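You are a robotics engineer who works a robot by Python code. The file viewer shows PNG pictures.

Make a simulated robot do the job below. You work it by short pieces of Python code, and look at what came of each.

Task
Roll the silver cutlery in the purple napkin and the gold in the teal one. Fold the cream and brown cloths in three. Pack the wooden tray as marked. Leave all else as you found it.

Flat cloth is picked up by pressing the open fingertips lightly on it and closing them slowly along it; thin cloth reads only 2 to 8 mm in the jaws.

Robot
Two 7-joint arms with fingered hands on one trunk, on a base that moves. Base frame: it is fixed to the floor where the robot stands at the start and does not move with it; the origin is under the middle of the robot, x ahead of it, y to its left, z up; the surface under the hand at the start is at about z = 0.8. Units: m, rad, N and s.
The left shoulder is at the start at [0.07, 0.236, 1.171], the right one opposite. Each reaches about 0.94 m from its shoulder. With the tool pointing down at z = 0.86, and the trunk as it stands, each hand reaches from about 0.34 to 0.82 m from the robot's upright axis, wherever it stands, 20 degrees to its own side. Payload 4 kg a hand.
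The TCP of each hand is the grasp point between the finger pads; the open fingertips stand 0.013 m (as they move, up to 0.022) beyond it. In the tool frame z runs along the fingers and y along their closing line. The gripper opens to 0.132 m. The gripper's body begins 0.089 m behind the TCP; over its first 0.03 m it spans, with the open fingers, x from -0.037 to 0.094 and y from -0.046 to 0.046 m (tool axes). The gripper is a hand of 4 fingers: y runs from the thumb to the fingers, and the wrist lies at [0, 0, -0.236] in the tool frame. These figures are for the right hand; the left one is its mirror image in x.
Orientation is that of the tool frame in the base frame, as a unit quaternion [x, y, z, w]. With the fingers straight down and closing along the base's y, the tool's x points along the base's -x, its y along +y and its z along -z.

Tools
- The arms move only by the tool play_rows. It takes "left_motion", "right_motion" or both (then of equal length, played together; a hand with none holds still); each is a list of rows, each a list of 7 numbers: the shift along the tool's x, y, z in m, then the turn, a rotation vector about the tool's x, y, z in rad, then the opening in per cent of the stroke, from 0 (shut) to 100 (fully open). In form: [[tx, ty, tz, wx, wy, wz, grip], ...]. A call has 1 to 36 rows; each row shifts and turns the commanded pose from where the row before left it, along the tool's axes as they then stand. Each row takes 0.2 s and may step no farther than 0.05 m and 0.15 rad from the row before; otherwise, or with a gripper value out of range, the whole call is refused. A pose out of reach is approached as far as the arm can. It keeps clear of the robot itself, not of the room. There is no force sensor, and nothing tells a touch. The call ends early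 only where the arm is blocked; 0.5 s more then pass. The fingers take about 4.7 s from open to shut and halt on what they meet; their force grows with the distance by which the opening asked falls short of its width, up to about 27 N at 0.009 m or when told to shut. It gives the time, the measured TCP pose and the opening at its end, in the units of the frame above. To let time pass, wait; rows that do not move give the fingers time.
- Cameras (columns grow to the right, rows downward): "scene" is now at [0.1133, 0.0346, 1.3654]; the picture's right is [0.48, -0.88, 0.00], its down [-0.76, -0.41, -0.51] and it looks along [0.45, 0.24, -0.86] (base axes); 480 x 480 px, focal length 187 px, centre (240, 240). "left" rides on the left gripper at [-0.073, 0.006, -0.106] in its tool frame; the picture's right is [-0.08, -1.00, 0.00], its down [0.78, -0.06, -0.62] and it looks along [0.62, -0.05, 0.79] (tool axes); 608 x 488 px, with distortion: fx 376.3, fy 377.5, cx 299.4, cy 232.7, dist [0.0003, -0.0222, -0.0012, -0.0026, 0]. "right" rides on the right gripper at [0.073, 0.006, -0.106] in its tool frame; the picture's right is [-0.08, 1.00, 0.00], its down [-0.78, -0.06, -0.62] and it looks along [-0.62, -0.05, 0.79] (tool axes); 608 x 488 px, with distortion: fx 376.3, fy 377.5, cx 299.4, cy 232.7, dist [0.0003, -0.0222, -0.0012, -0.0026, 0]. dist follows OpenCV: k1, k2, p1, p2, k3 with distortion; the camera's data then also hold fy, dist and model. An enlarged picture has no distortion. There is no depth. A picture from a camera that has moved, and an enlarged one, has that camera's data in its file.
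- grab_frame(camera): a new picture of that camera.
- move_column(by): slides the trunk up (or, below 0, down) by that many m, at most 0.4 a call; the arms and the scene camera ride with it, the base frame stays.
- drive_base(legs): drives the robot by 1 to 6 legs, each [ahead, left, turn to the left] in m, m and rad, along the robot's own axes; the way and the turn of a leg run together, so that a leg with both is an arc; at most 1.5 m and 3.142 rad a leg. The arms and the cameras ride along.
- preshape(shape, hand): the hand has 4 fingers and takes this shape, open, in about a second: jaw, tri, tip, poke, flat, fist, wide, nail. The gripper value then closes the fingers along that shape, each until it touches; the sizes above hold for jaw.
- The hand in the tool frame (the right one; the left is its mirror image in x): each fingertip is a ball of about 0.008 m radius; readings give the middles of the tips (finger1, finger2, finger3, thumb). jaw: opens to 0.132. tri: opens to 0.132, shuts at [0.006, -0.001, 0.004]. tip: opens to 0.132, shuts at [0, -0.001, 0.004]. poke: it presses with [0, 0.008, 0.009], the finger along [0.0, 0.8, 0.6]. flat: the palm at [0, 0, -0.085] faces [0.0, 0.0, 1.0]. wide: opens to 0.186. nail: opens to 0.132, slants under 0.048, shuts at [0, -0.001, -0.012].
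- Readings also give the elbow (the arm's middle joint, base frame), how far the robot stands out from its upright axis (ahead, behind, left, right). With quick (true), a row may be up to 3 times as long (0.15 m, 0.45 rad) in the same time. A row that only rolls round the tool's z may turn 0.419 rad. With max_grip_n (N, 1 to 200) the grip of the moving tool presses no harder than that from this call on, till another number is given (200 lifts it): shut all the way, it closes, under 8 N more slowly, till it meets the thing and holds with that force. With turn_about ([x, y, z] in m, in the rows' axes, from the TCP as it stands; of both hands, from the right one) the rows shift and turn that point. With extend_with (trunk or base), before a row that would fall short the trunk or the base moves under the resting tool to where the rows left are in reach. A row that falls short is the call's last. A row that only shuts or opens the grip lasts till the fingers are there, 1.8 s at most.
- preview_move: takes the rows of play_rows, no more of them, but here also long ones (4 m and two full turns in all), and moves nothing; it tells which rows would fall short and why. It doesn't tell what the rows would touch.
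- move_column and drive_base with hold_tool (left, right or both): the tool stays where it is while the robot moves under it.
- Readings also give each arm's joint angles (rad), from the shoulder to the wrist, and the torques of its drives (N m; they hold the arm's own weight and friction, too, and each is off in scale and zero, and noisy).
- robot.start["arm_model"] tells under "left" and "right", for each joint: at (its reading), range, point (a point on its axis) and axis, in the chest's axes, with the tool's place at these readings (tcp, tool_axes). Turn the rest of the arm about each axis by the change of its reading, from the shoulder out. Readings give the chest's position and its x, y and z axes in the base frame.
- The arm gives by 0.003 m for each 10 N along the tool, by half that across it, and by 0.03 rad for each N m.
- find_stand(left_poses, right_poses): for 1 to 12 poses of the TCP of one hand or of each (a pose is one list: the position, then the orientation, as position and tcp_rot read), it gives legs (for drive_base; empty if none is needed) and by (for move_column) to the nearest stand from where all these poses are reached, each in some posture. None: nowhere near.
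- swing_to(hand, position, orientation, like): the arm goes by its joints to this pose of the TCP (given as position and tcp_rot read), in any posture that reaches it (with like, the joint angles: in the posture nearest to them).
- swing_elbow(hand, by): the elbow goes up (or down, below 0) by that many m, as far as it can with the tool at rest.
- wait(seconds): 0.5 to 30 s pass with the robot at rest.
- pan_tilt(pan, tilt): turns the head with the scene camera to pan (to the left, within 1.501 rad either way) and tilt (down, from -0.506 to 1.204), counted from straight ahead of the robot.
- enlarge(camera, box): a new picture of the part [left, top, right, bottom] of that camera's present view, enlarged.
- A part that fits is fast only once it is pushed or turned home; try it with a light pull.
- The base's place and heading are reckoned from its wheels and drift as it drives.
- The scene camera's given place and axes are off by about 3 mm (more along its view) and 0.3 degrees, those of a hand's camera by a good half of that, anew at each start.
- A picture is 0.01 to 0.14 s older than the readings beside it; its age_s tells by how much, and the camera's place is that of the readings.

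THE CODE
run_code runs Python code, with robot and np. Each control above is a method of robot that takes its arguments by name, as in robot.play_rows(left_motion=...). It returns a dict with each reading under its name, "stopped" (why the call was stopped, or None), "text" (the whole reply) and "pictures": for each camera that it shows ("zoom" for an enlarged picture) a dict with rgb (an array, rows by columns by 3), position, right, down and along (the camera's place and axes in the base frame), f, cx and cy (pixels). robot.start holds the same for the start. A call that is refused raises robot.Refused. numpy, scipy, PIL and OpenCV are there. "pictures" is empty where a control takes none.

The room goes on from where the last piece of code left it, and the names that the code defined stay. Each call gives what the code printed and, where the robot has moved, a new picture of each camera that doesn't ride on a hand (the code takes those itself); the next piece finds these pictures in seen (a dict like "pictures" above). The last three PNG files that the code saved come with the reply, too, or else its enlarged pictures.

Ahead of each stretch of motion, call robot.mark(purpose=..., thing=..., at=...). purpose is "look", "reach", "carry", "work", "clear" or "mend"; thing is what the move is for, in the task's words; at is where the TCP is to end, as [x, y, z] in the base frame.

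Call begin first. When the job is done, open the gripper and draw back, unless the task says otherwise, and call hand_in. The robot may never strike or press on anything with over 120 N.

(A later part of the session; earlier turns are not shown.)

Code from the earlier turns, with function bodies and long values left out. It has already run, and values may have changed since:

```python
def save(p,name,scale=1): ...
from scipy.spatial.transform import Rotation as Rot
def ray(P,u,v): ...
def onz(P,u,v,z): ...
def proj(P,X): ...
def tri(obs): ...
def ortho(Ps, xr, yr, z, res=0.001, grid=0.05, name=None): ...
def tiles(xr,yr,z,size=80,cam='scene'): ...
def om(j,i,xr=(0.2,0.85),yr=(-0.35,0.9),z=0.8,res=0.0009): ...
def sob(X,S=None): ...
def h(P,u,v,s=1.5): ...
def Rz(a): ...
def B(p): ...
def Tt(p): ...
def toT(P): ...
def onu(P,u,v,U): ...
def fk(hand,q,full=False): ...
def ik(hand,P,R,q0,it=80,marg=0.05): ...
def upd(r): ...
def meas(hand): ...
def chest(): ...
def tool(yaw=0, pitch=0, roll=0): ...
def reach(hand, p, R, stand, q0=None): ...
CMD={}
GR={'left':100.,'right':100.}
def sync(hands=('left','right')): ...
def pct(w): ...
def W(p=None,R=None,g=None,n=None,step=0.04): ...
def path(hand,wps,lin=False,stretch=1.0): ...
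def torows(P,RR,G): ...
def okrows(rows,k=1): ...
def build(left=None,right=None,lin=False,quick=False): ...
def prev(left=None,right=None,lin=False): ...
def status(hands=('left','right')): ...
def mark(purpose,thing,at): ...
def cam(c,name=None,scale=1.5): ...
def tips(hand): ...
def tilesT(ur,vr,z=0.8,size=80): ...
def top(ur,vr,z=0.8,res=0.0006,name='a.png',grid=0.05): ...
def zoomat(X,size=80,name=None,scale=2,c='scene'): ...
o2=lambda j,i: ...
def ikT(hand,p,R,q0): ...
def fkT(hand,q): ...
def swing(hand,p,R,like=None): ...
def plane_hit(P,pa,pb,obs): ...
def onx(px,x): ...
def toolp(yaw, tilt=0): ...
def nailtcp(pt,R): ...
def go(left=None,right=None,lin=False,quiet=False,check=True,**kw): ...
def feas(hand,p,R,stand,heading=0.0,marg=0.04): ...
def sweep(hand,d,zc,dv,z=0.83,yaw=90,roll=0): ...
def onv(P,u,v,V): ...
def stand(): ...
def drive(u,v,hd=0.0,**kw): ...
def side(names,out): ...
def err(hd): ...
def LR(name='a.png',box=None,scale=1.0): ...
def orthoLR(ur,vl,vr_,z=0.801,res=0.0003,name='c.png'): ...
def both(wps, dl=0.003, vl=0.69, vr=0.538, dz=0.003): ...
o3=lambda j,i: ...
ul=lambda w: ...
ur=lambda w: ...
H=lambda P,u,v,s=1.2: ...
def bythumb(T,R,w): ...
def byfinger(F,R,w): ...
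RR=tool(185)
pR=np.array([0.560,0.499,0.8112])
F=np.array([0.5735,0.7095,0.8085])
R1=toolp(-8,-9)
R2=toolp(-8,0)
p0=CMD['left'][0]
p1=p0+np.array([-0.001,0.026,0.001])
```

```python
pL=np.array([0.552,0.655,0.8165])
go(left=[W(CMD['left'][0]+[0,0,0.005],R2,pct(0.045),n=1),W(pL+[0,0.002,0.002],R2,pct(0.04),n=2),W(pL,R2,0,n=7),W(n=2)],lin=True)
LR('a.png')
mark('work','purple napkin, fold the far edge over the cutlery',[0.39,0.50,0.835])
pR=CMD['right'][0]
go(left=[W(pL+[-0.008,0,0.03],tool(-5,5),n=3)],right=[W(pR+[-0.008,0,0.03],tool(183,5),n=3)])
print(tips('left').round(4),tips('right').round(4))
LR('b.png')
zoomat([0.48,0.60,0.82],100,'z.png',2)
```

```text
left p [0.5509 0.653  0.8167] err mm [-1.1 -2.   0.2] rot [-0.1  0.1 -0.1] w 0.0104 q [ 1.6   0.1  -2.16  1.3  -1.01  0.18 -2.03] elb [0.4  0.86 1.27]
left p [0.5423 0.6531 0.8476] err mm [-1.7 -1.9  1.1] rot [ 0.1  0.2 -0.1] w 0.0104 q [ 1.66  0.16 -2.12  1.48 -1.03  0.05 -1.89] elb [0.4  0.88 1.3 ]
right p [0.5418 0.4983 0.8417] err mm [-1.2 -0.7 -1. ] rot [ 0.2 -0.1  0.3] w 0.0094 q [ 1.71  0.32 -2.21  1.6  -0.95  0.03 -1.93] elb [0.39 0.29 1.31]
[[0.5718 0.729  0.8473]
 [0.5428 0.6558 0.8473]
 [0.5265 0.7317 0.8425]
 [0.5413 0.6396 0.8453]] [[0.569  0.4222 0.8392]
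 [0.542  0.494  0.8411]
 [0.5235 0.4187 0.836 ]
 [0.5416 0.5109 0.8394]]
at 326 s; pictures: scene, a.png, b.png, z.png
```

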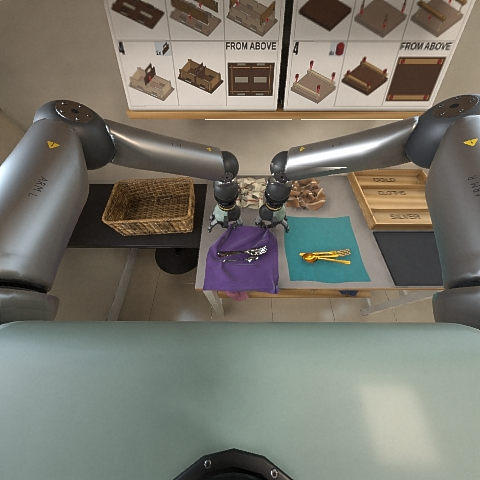

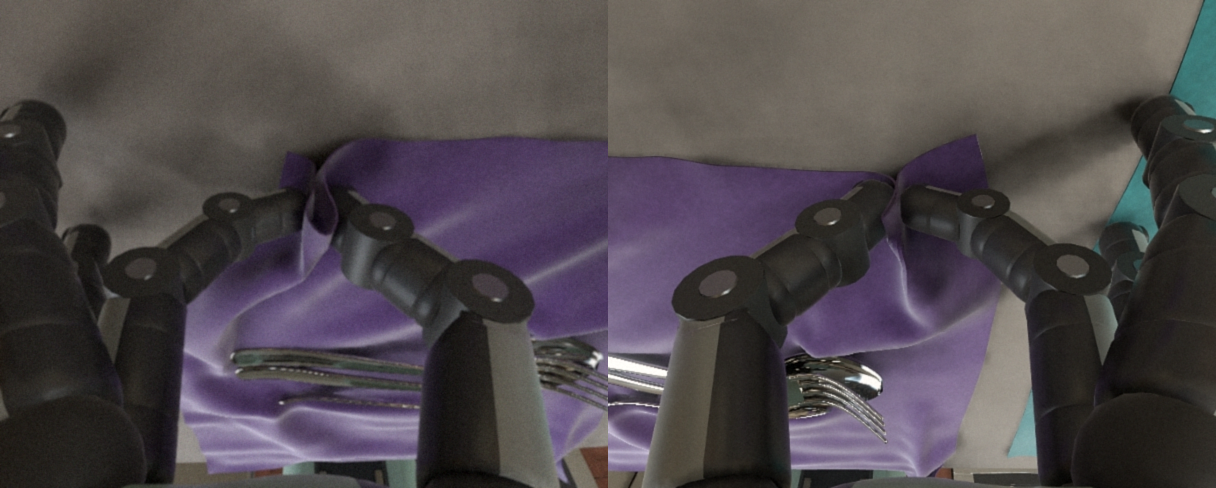

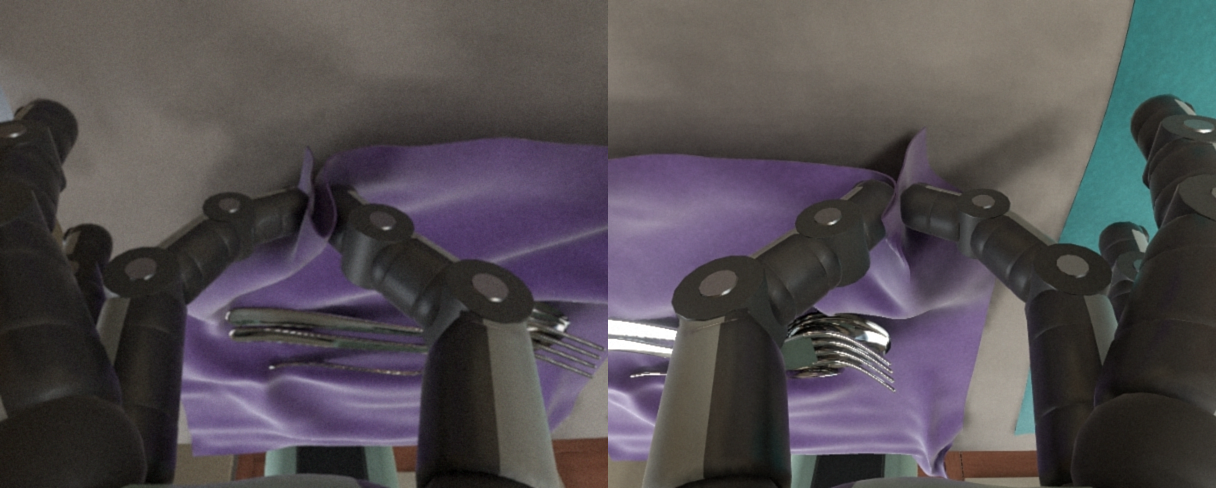

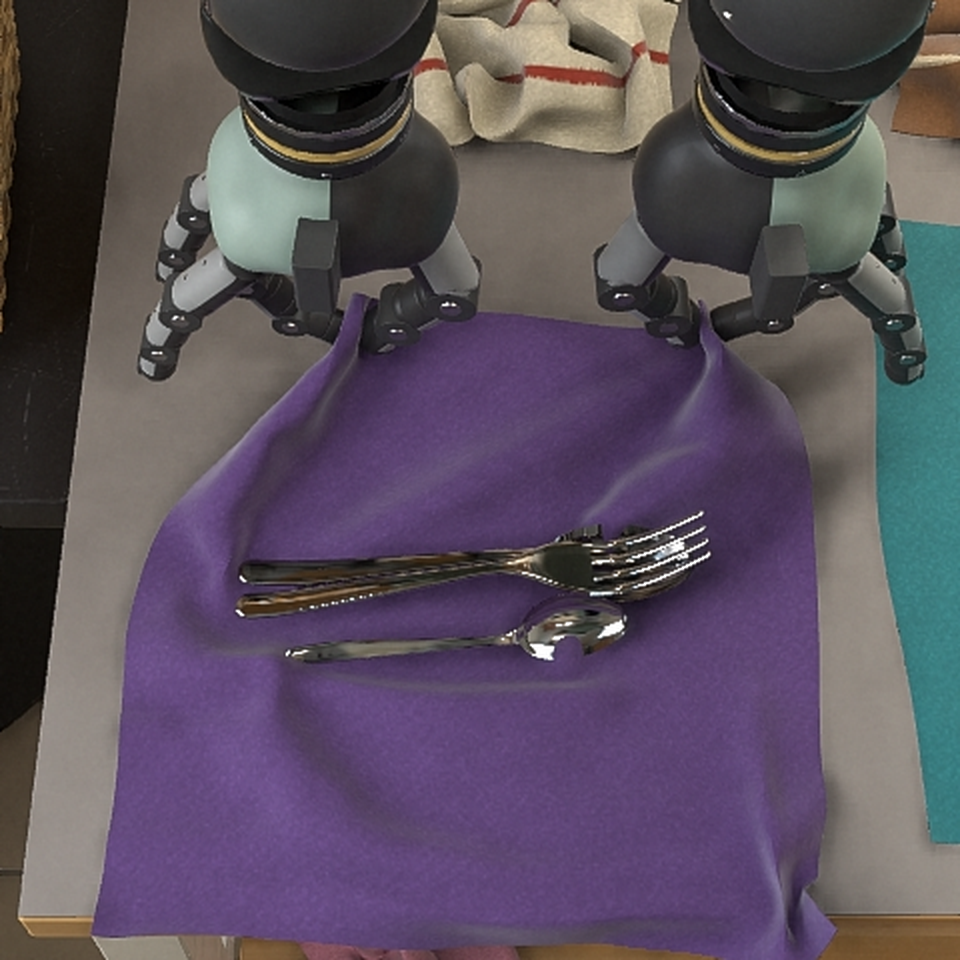

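```python
def tp(yaw,tilt,pitch): return Rot.from_euler('y',-pitch,degrees=True).as_matrix()@toolp(yaw,tilt)
arc=[(0.505,0.872,10),(0.46,0.886,18),(0.42,0.876,24),(0.395,0.852,28)]
l=[W([u+0.002,v,z+0.004],tp(-5,4,p),n=3) for (u,z,p),v in zip(arc,(0.664,0.671,0.675,0.677))]
r=[W([u,0.499,z],tp(184,4,p),n=3) for (u,z,p) in arc]
go(left=l,right=r)
print(tips('left').round(4),tips('right').round(4))
LR('b.png')
zoomat([0.43,0.60,0.82],100,'z.png',2)
```

```text
Traceback (most recent call last):
  File "code108", line 5, in <module>
    go(left=l,right=r)
    ~~^^^^^^^^^^^^^^^^
  File "code34", line 10, in go
    if 'every row is in reach' not in t: raise RuntimeError('NOT MOVED: '+t[:600])
                                         ^^^^^^^^^^^^^^^^^^^^^^^^^^^^^^^^^^^^^^^^^
RuntimeError: NOT MOVED: right hand would fall short: row 10, 11, 12 (row 10: the arm would meet the other arm; short by 0.006 m and 0.017 rad; another posture of the arm reaches the last pose; with extend_with the robot looks for a place from which the rows are in reach)
left fingertips at the last pose, as now bent (base frame): [[0.328, 0.796, 0.873], [0.313, 0.721, 0.856], [0.288, 0.794, 0.85], [0.314, 0.705, 0.853]]
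right fingertips at the last pose, as now bent (base frame): [[0.366, 0.47, 0.865], [0.333, 0.538, 0.85], [0.325, 0.461, 0.845], [0.332, 0.554, 0.848]]
at 329 s; pictures: scene
```

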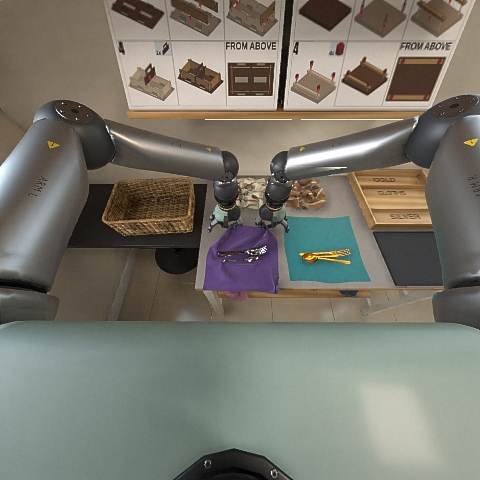

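```python
arc=[(0.505,0.872,10),(0.46,0.886,16),(0.42,0.876,20),(0.395,0.852,22)]
l=[W([u+0.002,v,z+0.004],tp(-8,0,p),n=3) for (u,z,p),v in zip(arc,(0.664,0.671,0.675,0.677))]
r=[W([u,0.499,z],tp(188,0,p),n=3) for (u,z,p) in arc]
go(left=l,right=r)
print(tips('left').round(4),tips('right').round(4))
LR('b.png')
zoomat([0.43,0.60,0.82],100,'z.png',2)
```

```text
left p [0.3949 0.6723 0.8578] err mm [-2.1 -4.7  1.8] rot [-0.4  0.2  0. ] w 0.0085 q [ 1.69  0.16 -2.18  2.19 -1.17 -0.58 -1.28] elb [0.4  0.88 1.31]
right p [0.3944 0.5016 0.8517] err mm [-0.6  2.6 -0.3] rot [0.6 0.2 0.2] w 0.0094 q [ 1.68  0.35 -2.23  2.26 -1.1  -0.67 -1.44] elb [0.39 0.28 1.3 ]
[[0.4266 0.7467 0.8669]
 [0.3954 0.674  0.8572]
 [0.3849 0.7516 0.8491]
 [0.3936 0.6588 0.8554]] [[0.4271 0.428  0.8589]
 [0.3951 0.4973 0.8513]
 [0.3849 0.4208 0.8428]
 [0.3937 0.5143 0.8497]]
at 334 s; pictures: scene, b.png, z.png
```

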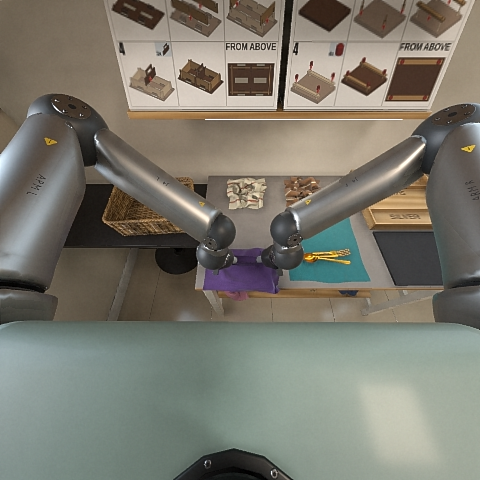

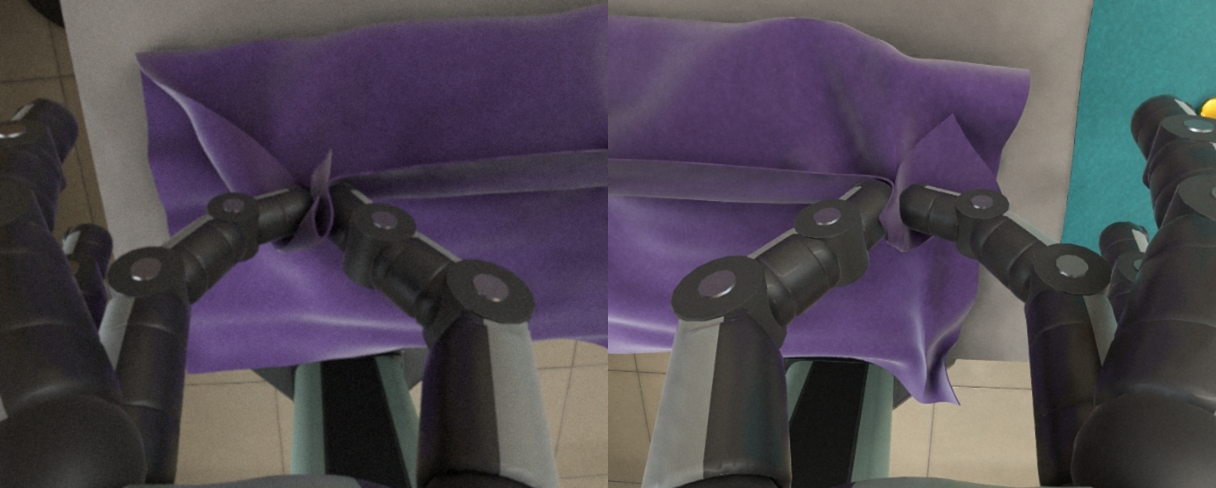

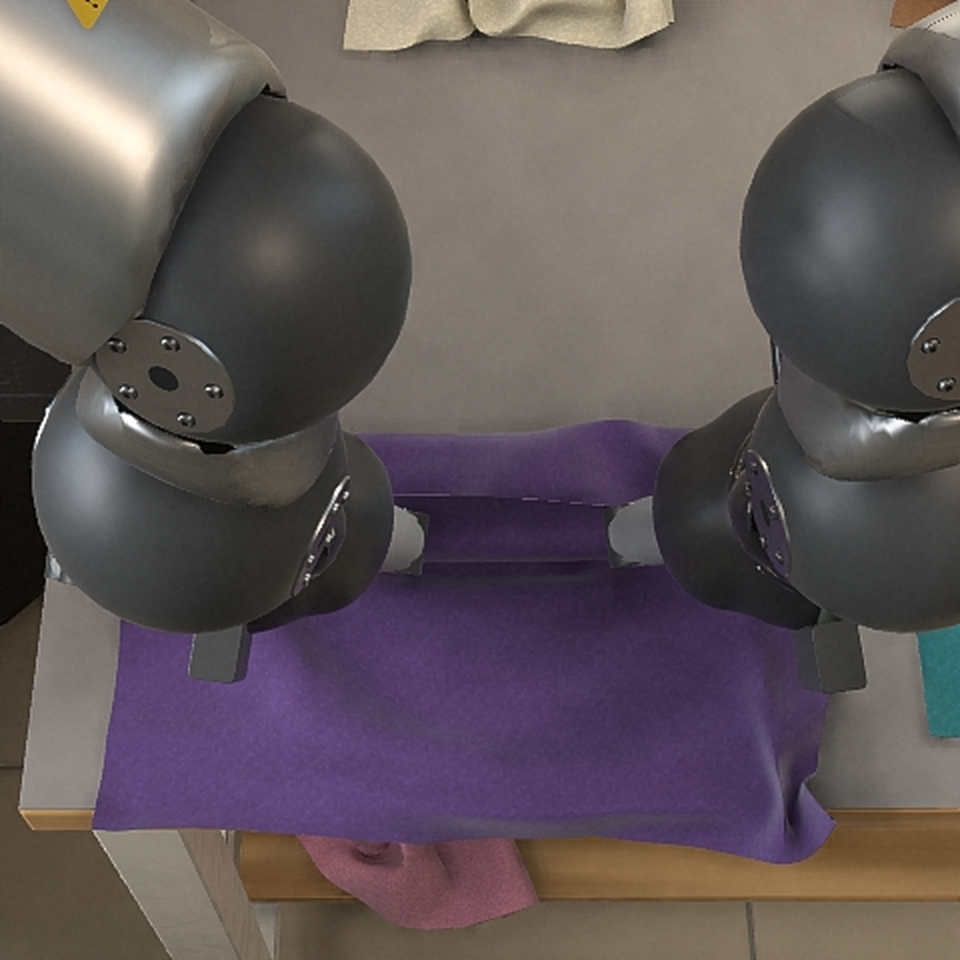

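```python
RL=tp(-8,0,28); RR=tp(188,0,28)
pL=np.array([0.380,0.672,0.829]); pR=np.array([0.376,0.501,0.826])
go(left=[W([0.384,0.673,0.842],RL,n=2),W(pL,RL,n=2)],right=[W([0.381,0.501,0.839],RR,n=2),W(pR,RR,n=2)])
print(tips('left').round(4),tips('right').round(4))
LR('a.png')
mark('clear','purple napkin',pR+[0,-0.01,0.05])
go(left=[W(pL+[0,0.008,0],RL,pct(0.035),n=7),W(pL+[-0.005,0.012,0.055],tp(10,0,15),pct(0.045),n=4)],
   right=[W(pR+[0,-0.008,0],RR,pct(0.035),n=7),W(pR+[-0.005,-0.012,0.055],tp(170,0,15),pct(0.045),n=4)])
LR('b.png')
zoomat([0.43,0.60,0.82],100,'z.png',2)
```

```text
left p [0.3782 0.6685 0.8305] err mm [-1.8 -3.5  1.5] rot [-0.3  0.  -0.4] w 0.0085 q [ 1.6   0.02 -2.26  2.18 -1.26 -0.78 -1.08] elb [0.4  0.83 1.27]
right p [0.3757 0.5017 0.826 ] err mm [-0.3  0.7 -0. ] rot [0.4 0.1 0.2] w 0.0094 q [ 1.58  0.22 -2.31  2.27 -1.2  -0.89 -1.23] elb [0.4  0.32 1.26]
[[0.4092 0.7427 0.8431]
 [0.3787 0.6702 0.83  ]
 [0.3696 0.7479 0.821 ]
 [0.3771 0.655  0.828 ]] [[0.4073 0.4281 0.8369]
 [0.3765 0.4974 0.8257]
 [0.3671 0.4209 0.8165]
 [0.3748 0.5133 0.8238]]
left p [0.3728 0.6822 0.8844] err mm [-2.2 -1.8  0.4] rot [-0.  -0.3 -0. ] w 0.044 q [ 1.73  0.25 -2.08  2.26 -1.21 -0.42 -1.  ] elb [0.4  0.91 1.32]
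right p [0.3705 0.4882 0.8804] err mm [-0.5 -0.8 -0.6] rot [ 0.1 -0.1  0. ] w 0.0439 q [ 1.72  0.44 -2.13  2.34 -1.18 -0.49 -1.14] elb [0.38 0.25 1.31]
at 338 s; pictures: scene, a.png, b.png, z.png
```

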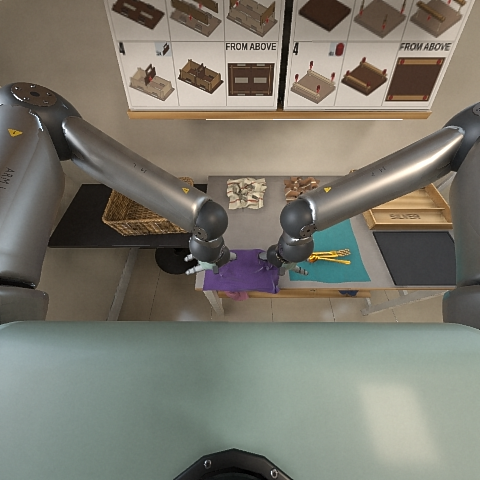

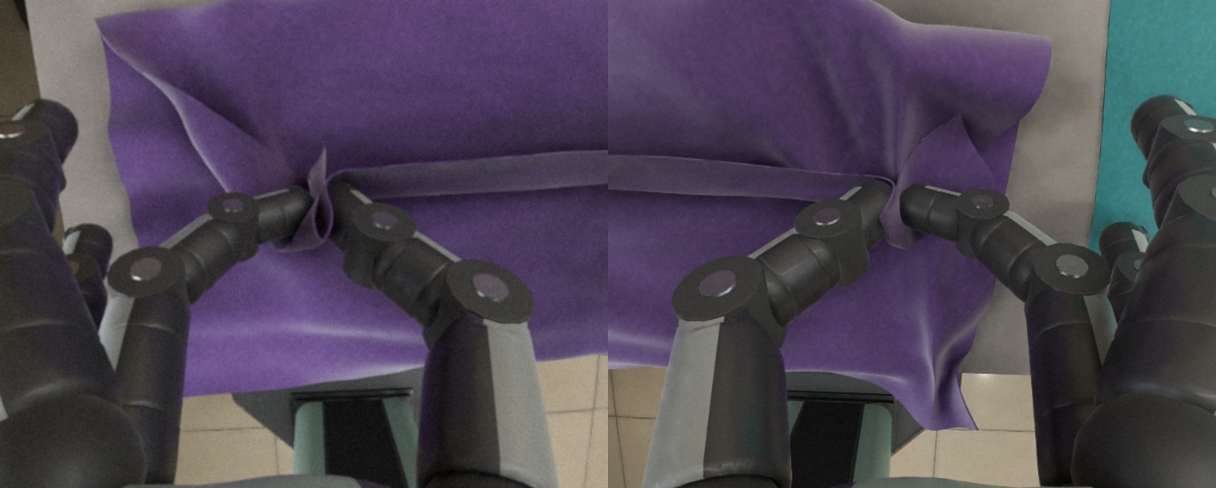

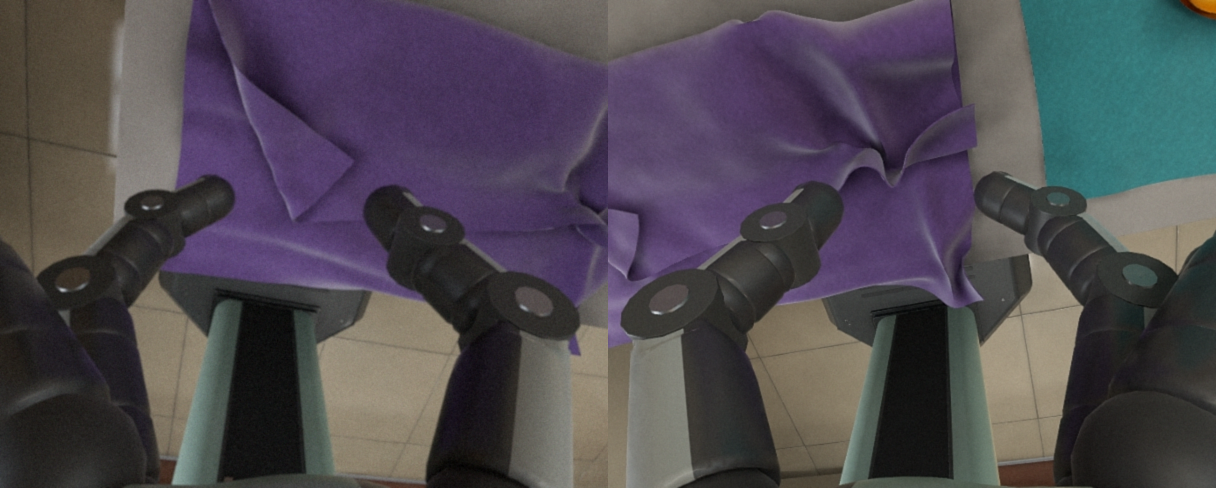

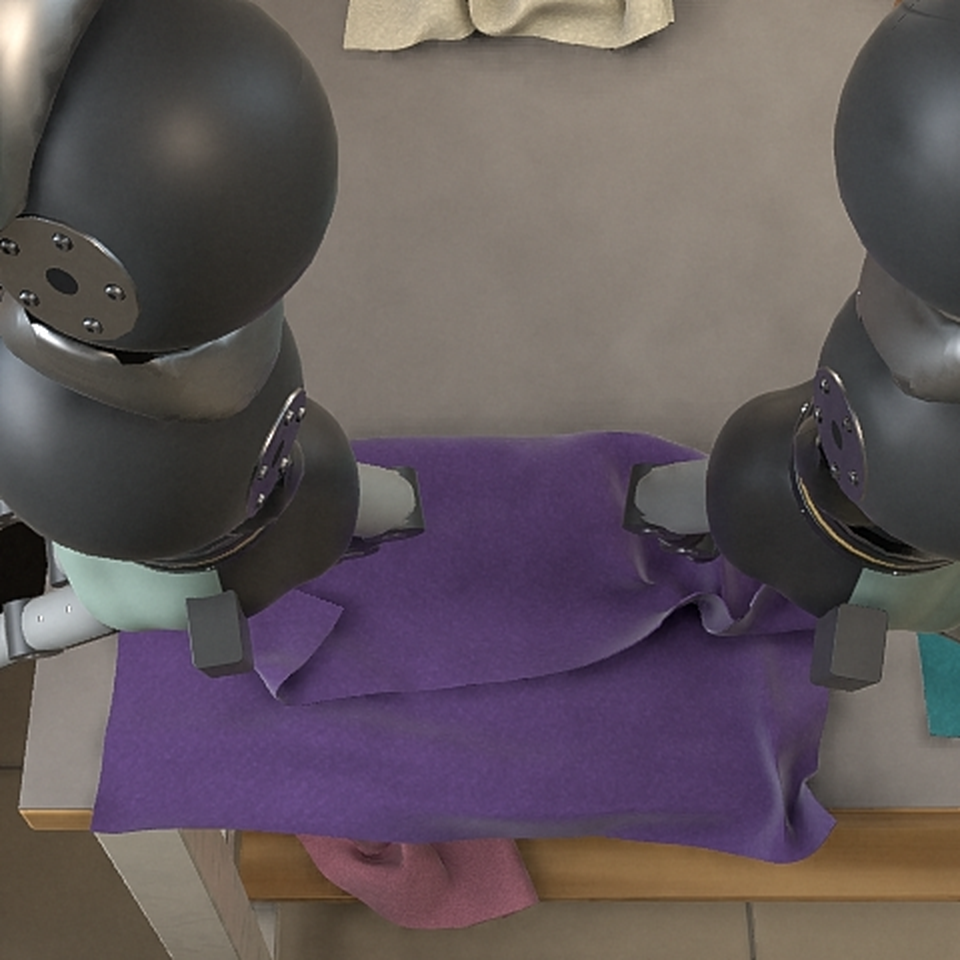

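```python
mark('reach','purple napkin bundle',[0.43,0.54,0.86])
upd(robot.preshape(shape='jaw',hand='left')); upd(robot.preshape(shape='jaw',hand='right')); GR['left']=GR['right']=100
go(left=[W([0.41,0.70,0.88],tool(55,3),pct(0.11),n=6),W([0.436,0.672,0.866],tool(90,-8),pct(0.085),n=6)],
   right=[W([0.405,0.50,0.88],tool(128,3),pct(0.11),n=6),W([0.43,0.538,0.863],tool(90,-8),pct(0.085),n=6)])
LR('b.png')
top((0.26,0.56),(0.42,0.80),0.81,0.0004,'top.png',0.02)
```

```text
left p [0.4344 0.6707 0.8663] err mm [-1.6 -1.3  0.3] rot [-0.1  0.2 -0. ] w 0.0862 q [ 1.61  0.3  -1.96  1.72 -1.22  0.12 -0.15] elb [0.4  0.92 1.28]
right p [0.4288 0.5381 0.862 ] err mm [-1.2  0.1 -1. ] rot [ 0.1  0.1 -0.2] w 0.0876 q [ 1.57  0.36 -1.92  1.76 -1.25  0.07 -0.18] elb [0.39 0.28 1.27]
at 343 s; pictures: scene, b.png, top.png
```

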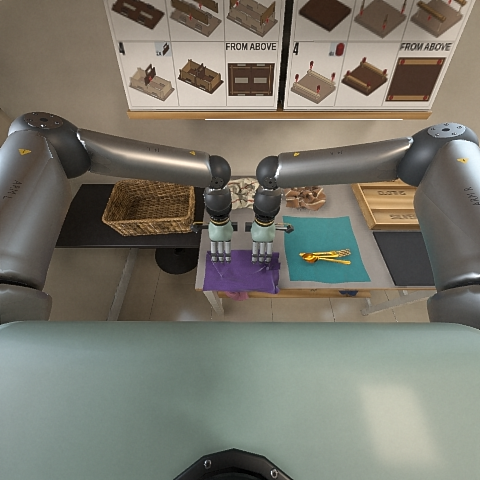

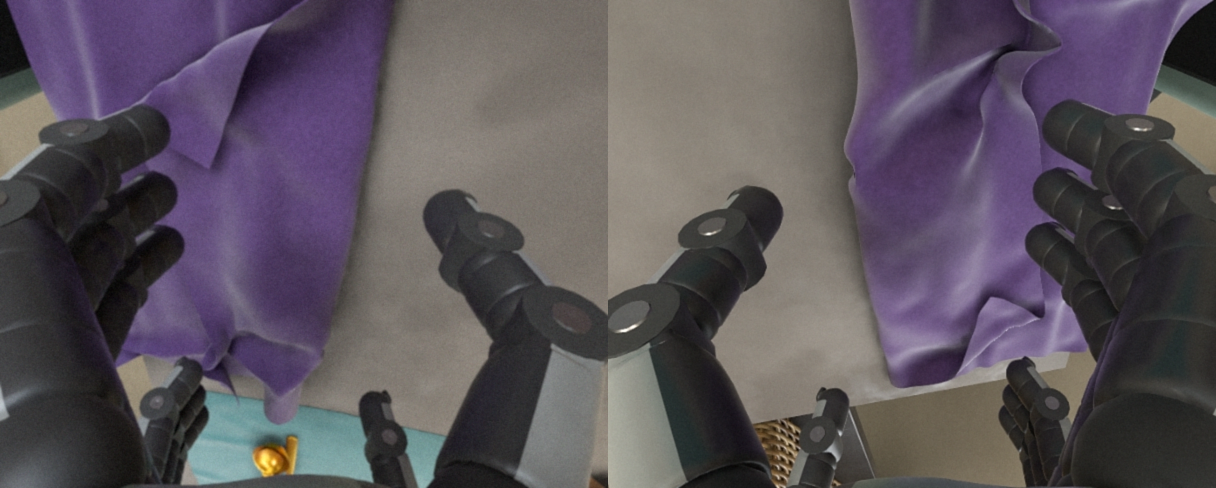

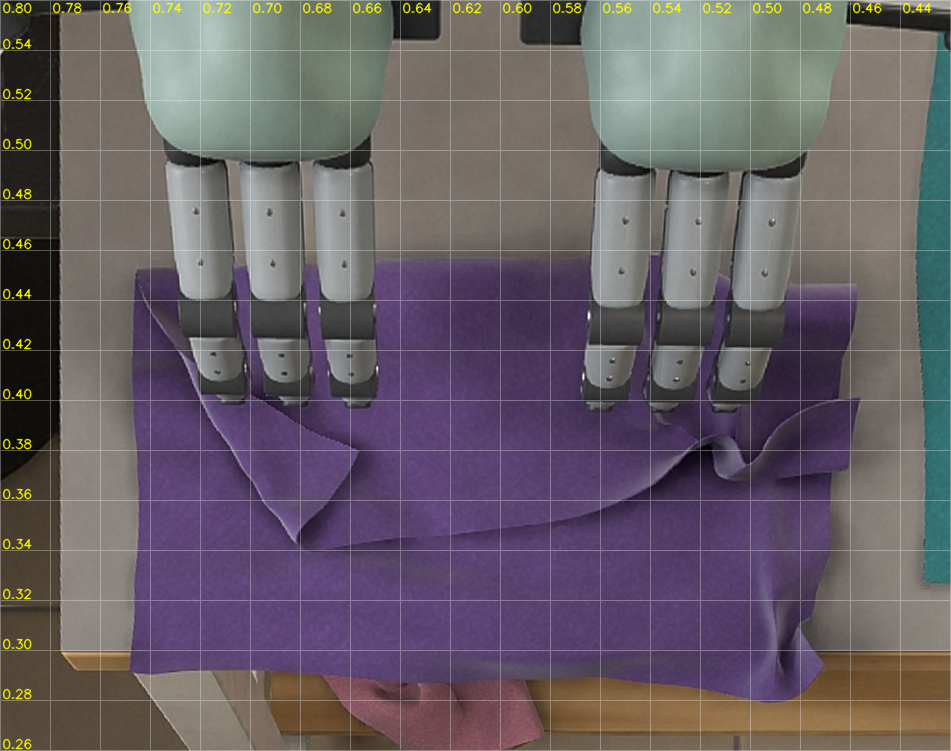

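```python
VL,VR,DL,DZ=0.677,0.550,0.006,0.003
def bo(wps): return both(wps,dl=DL,vl=VL,vr=VR,dz=DZ)
mark('work','purple napkin, roll up',[0.43,VR,0.818])
go(**bo([(0.429,0.838,-3,pct(0.068),4),(0.429,0.8185,-2,pct(0.068),3)]))
LR('a.png')
go(**bo([(0.431,0.8185,-2,pct(0.015),12),(0.431,0.8185,-2,pct(0.015),2)]),max_grip_n=5)
print(tips('left').round(4),tips('right').round(4))
LR('b.png')
top((0.26,0.56),(0.42,0.80),0.81,0.0004,'top.png',0.02)
```

```text
left p [0.433  0.6752 0.8219] err mm [-2.  -1.8  0.4] rot [0.1 0.2 0. ] w 0.067 q [ 1.54  0.3  -2.01  1.76 -1.14 -0.08 -0.13] elb [0.4  0.93 1.26]
right p [0.4283 0.5493 0.8179] err mm [-0.7 -0.7 -0.6] rot [ 0.   0.2 -0.1] w 0.0684 q [ 1.51  0.32 -1.98  1.77 -1.16 -0.1  -0.14] elb [0.39 0.3  1.25]
left p [0.4349 0.6757 0.8227] err mm [-2.1 -1.3  1.2] rot [0.1 0.2 0. ] w 0.022 q [ 1.54  0.3  -2.01  1.75 -1.14 -0.07 -0.14] elb [0.4  0.93 1.26]
right p [0.4298 0.5495 0.818 ] err mm [-1.2 -0.5 -0.5] rot [0.1 0.4 0. ] w 0.031 q [ 1.51  0.32 -1.98  1.76 -1.16 -0.1  -0.15] elb [0.39 0.3  1.25]
[[0.4153 0.6995 0.8186]
 [0.4154 0.676  0.8191]
 [0.4147 0.6529 0.8188]
 [0.4507 0.6755 0.82  ]] [[0.4082 0.5271 0.8148]
 [0.4033 0.5496 0.8134]
 [0.4051 0.5715 0.8139]
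 [0.4514 0.5499 0.8144]]
at 351 s; pictures: scene, a.png, b.png, top.png
```

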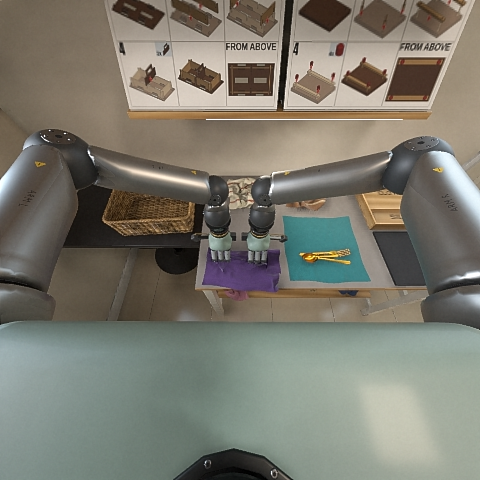

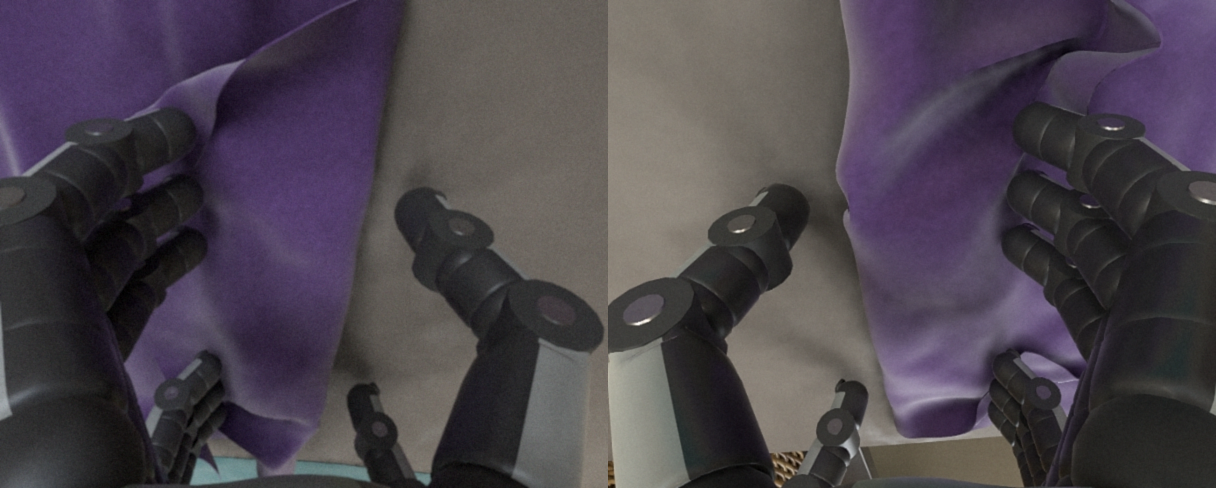

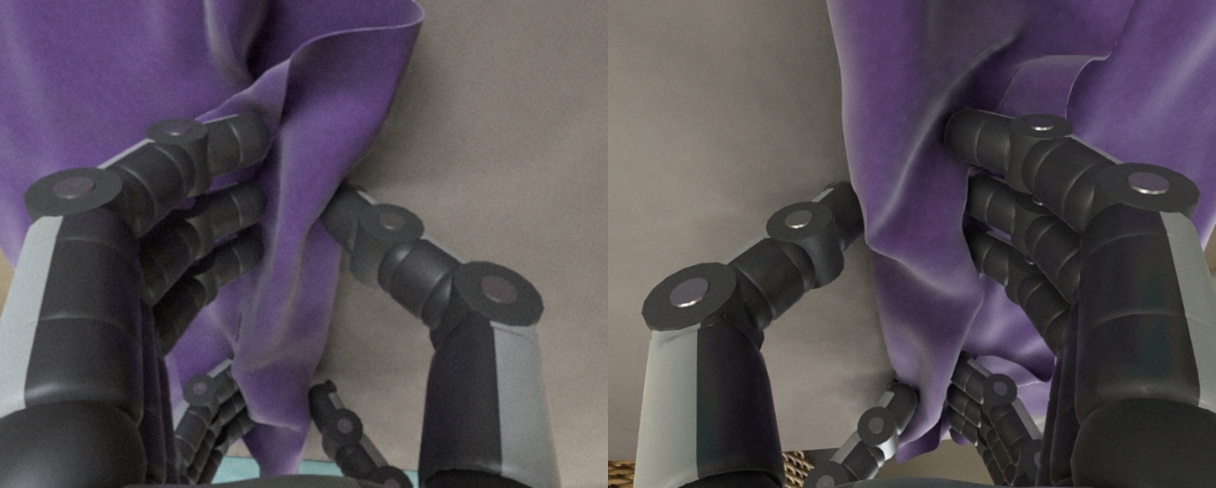

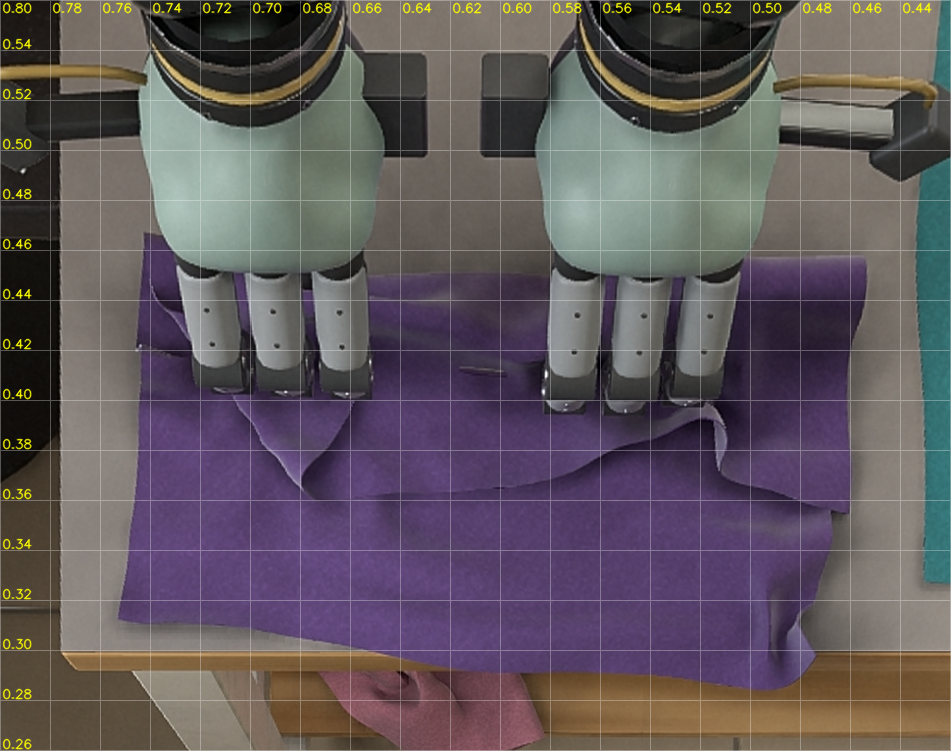

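```python
g=pct(0.015)
go(**bo([(0.436,0.835,12,g,3),(0.44,0.848,32,g,3),(0.435,0.845,46,g,3)]))
print(tips('left').round(4),tips('right').round(4))
LR('b.png')
top((0.26,0.56),(0.42,0.80),0.81,0.0004,'top.png',0.02)
```

```text
STOPPED: stopped in row 7 (left hand): the arm was blocked (arm near the other arm); the commanded pose is now the measured one | time: 352.7
left_position: [0.3597, 0.7246, 0.8473]
left_tcp_rot: [0.732, -0.649, 0.138, -0.154]
left_grip_width: 0.0143
left_shape: jaw
left_fingertips: [[-0.0222, 0.0149, 0.0059], [-0.0002, 0.0158, 0.0054], [0.0229, 0.0148, 0.0056], [0.0, -0.0178, 0.0025]]
left_joint angles: [1.587, 0.269, -2.087, 2.061, -1.187, -0.632, 0.204]
left_joint torques: [17.39, -0.95, 5.51, 0.51, -0.45, -0.42, 0.04]
left_elbow: [0.2861, 0.9561, 1.2719]
right_position: [0.3696, 0.5986, 0.8439]
right_tcp_rot: [0.732, -0.65, 0.133, -0.155]
right_grip_width: 0.0166
right_shape: jaw
right_fingertips: [[0.0233, 0.0158, 0
time: 352.7
left_position: [0.3597, 0.7246, 0.8473]
left_tcp_rot: [0.732, -0.649, 0.138, -0.154]
left_grip_width: 0.0143
left_shape: jaw
left_fingertips: [[-0.0222, 0.0149, 0.0059], [-0.0002, 0.0158, 0.0054], [0.0229, 0.0148, 0.0056], [0.0, -0.0178, 0.0025]]
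left_joint angles: [1.587, 0.269, -2.087, 2.061, -1.187, -0.632, 0.204]
left_joint torques: [17.39, -0.95, 5.51, 0.51, -0.45, -0.42, 0.04]
le
left p [0.4437 0.6764 0.8473] err mm [0. 0. 0.] rot [0. 0. 0.] w 0.0143 q [ 1.59  0.27 -2.09  2.06 -1.19 -0.63  0.2 ] elb [0.4  0.92 1.27]
right p [0.4385 0.5501 0.8439] err mm [0. 0. 0.] rot [0. 0. 0.] w 0.0166 q [ 1.54  0.29 -2.05  2.06 -1.22 -0.66  0.18] elb [0.39 0.3  1.26]
Traceback (most recent call last):
  File "code113", line 2, in <module>
    go(**bo([(0.436,0.835,12,g,3),(0.44,0.848,32,g,3),(0.435,0.845,46,g,3)]))
    ~~^^^^^^^^^^^^^^^^^^^^^^^^^^^^^^^^^^^^^^^^^^^^^^^^^^^^^^^^^^^^^^^^^^^^^^^
  File "code34", line 16, in go
    print(r['text'][:400]); sync(list(out)); status(list(out)); raise RuntimeError('stopped or short')
                                                                ^^^^^^^^^^^^^^^^^^^^^^^^^^^^^^^^^^^^^^
RuntimeError: stopped or short
at 353 s; pictures: scene
```

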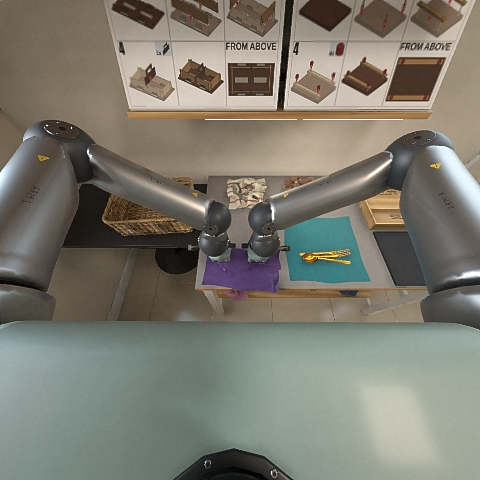

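```python
print(tips('left').round(4),tips('right').round(4))
LR('b.png')
zoomat([0.43,0.60,0.82],100,'z.png',2)
print(GR)
```

```text
[[0.4325 0.6986 0.8358]
 [0.4314 0.6766 0.836 ]
 [0.4324 0.6535 0.8362]
 [0.461  0.6764 0.8522]] [[0.4264 0.5269 0.832 ]
 [0.4259 0.5504 0.8333]
 [0.4232 0.5731 0.832 ]
 [0.456  0.5502 0.8482]]
{'left': 11.363636363636363, 'right': 11.363636363636363}
at 353 s; pictures: b.png, z.png
```

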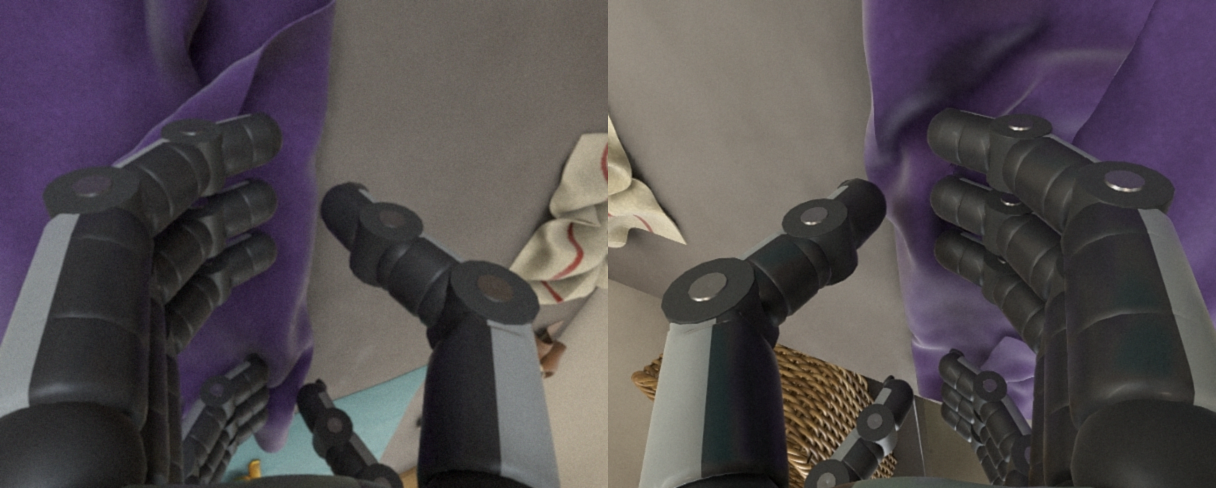

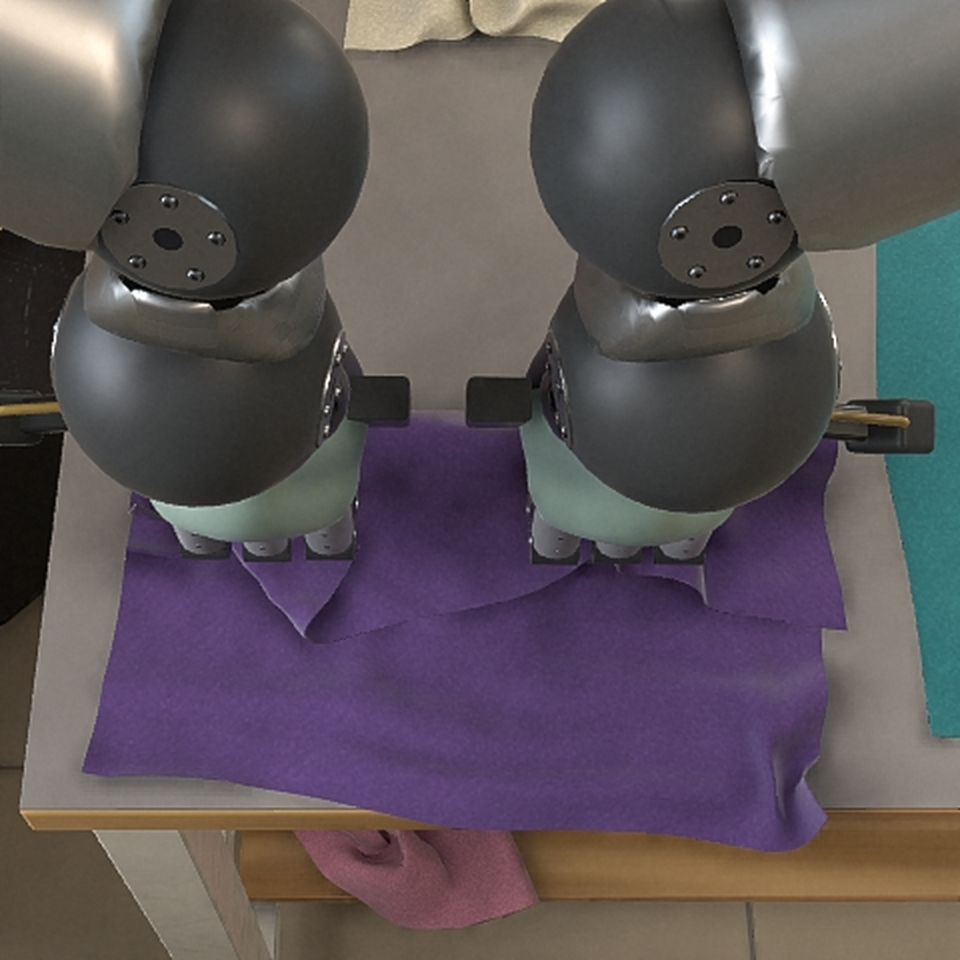

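```python
robot.mark(purpose='reach',thing='purple napkin, near corners',at=list(B([0.32,0.49,0.85])))
RL=tool(35,-5); RR=tool(178,-5)
print(prev(left=[W([0.345,0.712,0.8135],RL)],right=[W([0.314,0.49,0.812],RR)]))
```

```text
preview 14 rows: every row is in reach
left fingertips at the last pose, as now bent (base frame): [[0.264, 0.774, 0.807], [0.247, 0.759, 0.809], [0.23, 0.743, 0.81], [0.269, 0.735, 0.81]]
right fingertips at the last pose, as now bent (base frame): [[0.277, 0.51, 0.805], [0.254, 0.508, 0.807], [0.231, 0.505, 0.809], [0.252, 0.54, 0.809]]
{'stopped': None, 'text': 'every row is in reach\nleft fingertips at the last pose, as now bent (base frame): [[0.264, 0.774, 0.807], [0.247, 0.759, 0.809], [0.23, 0.743, 0.81], [0.269, 0.735, 0.81]]\nright fingertips at the last pose, as now bent (base frame): [[0.277, 0.51, 0.805], [0.254, 0.508, 0.807], [0.231, 0.505, 0.809], [0.252, 0.54, 0.809]]', 'every row is in reach': '', 'left fingertips at the last pose, as now bent (base frame)': [[0.264, 0.774, 0.807], [0.247, 0.759, 0.809], [0.23, 0.743, 0.81], [0.269, 0.735, 0.81]], 'right fingertips at the last pose, as now bent (base frame)': [[0.277, 0.51, 0.805], [0.254, 0.508, 0.807], [0.231, 0.505, 0.809], [0.252, 0.54, 0.809]], 'pictures': {}}
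at 353 s; pictures: scene
```

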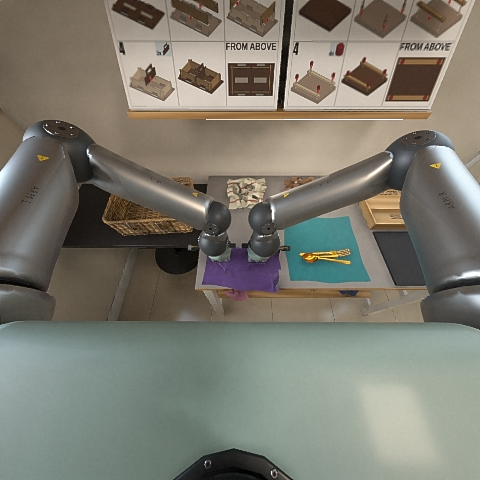

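```python
RL=tool(35,0); RR=tool(178,0)
go(left=[W([0.41,0.70,0.875],tool(70,10),pct(0.04),n=4),W([0.35,0.712,0.865],RL,pct(0.07),n=6)],
   right=[W([0.40,0.515,0.875],tool(120,10),pct(0.04),n=4),W([0.325,0.49,0.865],tool(165,0),pct(0.07),n=6)],max_grip_n=200)
upd(robot.preshape(shape='tip',hand='left')); upd(robot.preshape(shape='tip',hand='right')); GR['left']=GR['right']=100
go(left=[W([0.347,0.712,0.845],RL,pct(0.06),n=13)],right=[W([0.318,0.49,0.848],RR,pct(0.06),n=13)])
L,Rr=orthoLR((0.26,0.42),(0.62,0.79),(0.42,0.58),z=0.803,res=0.0003,name='c.png')
LR('a.png')
top((0.26,0.56),(0.42,0.80),0.805,0.0004,'top.png',0.02)
```

```text
left p [0.3508 0.7113 0.865 ] err mm [ 0.8 -0.7 -0. ] rot [0.2 0.1 0.1] w 0.0692 q [ 1.69  0.4  -2.09  2.18 -1.12 -0.17 -0.81] elb [0.39 0.96 1.31]
right p [0.3247 0.4892 0.865 ] err mm [-0.3 -0.8 -0. ] rot [-0.1  0.   0.2] w 0.0696 q [ 1.68  0.48 -2.1   2.29 -1.14 -0.23 -1.16] elb [0.37 0.24 1.3 ]
left p [0.3474 0.7109 0.8461] err mm [ 0.4 -1.1  1.1] rot [0.2 0.1 0.1] w 0.0509 q [ 1.66  0.39 -2.12  2.16 -1.1  -0.21 -0.83] elb [0.39 0.96 1.29]
right p [0.3181 0.4899 0.848 ] err mm [ 0.1 -0.1 -0. ] rot [-0.  -0.3 -0. ] w 0.0491 q [ 1.66  0.46 -2.14  2.28 -1.1  -0.28 -1.38] elb [0.38 0.25 1.29]
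at 362 s; pictures: scene, c.png, a.png, top.png
```

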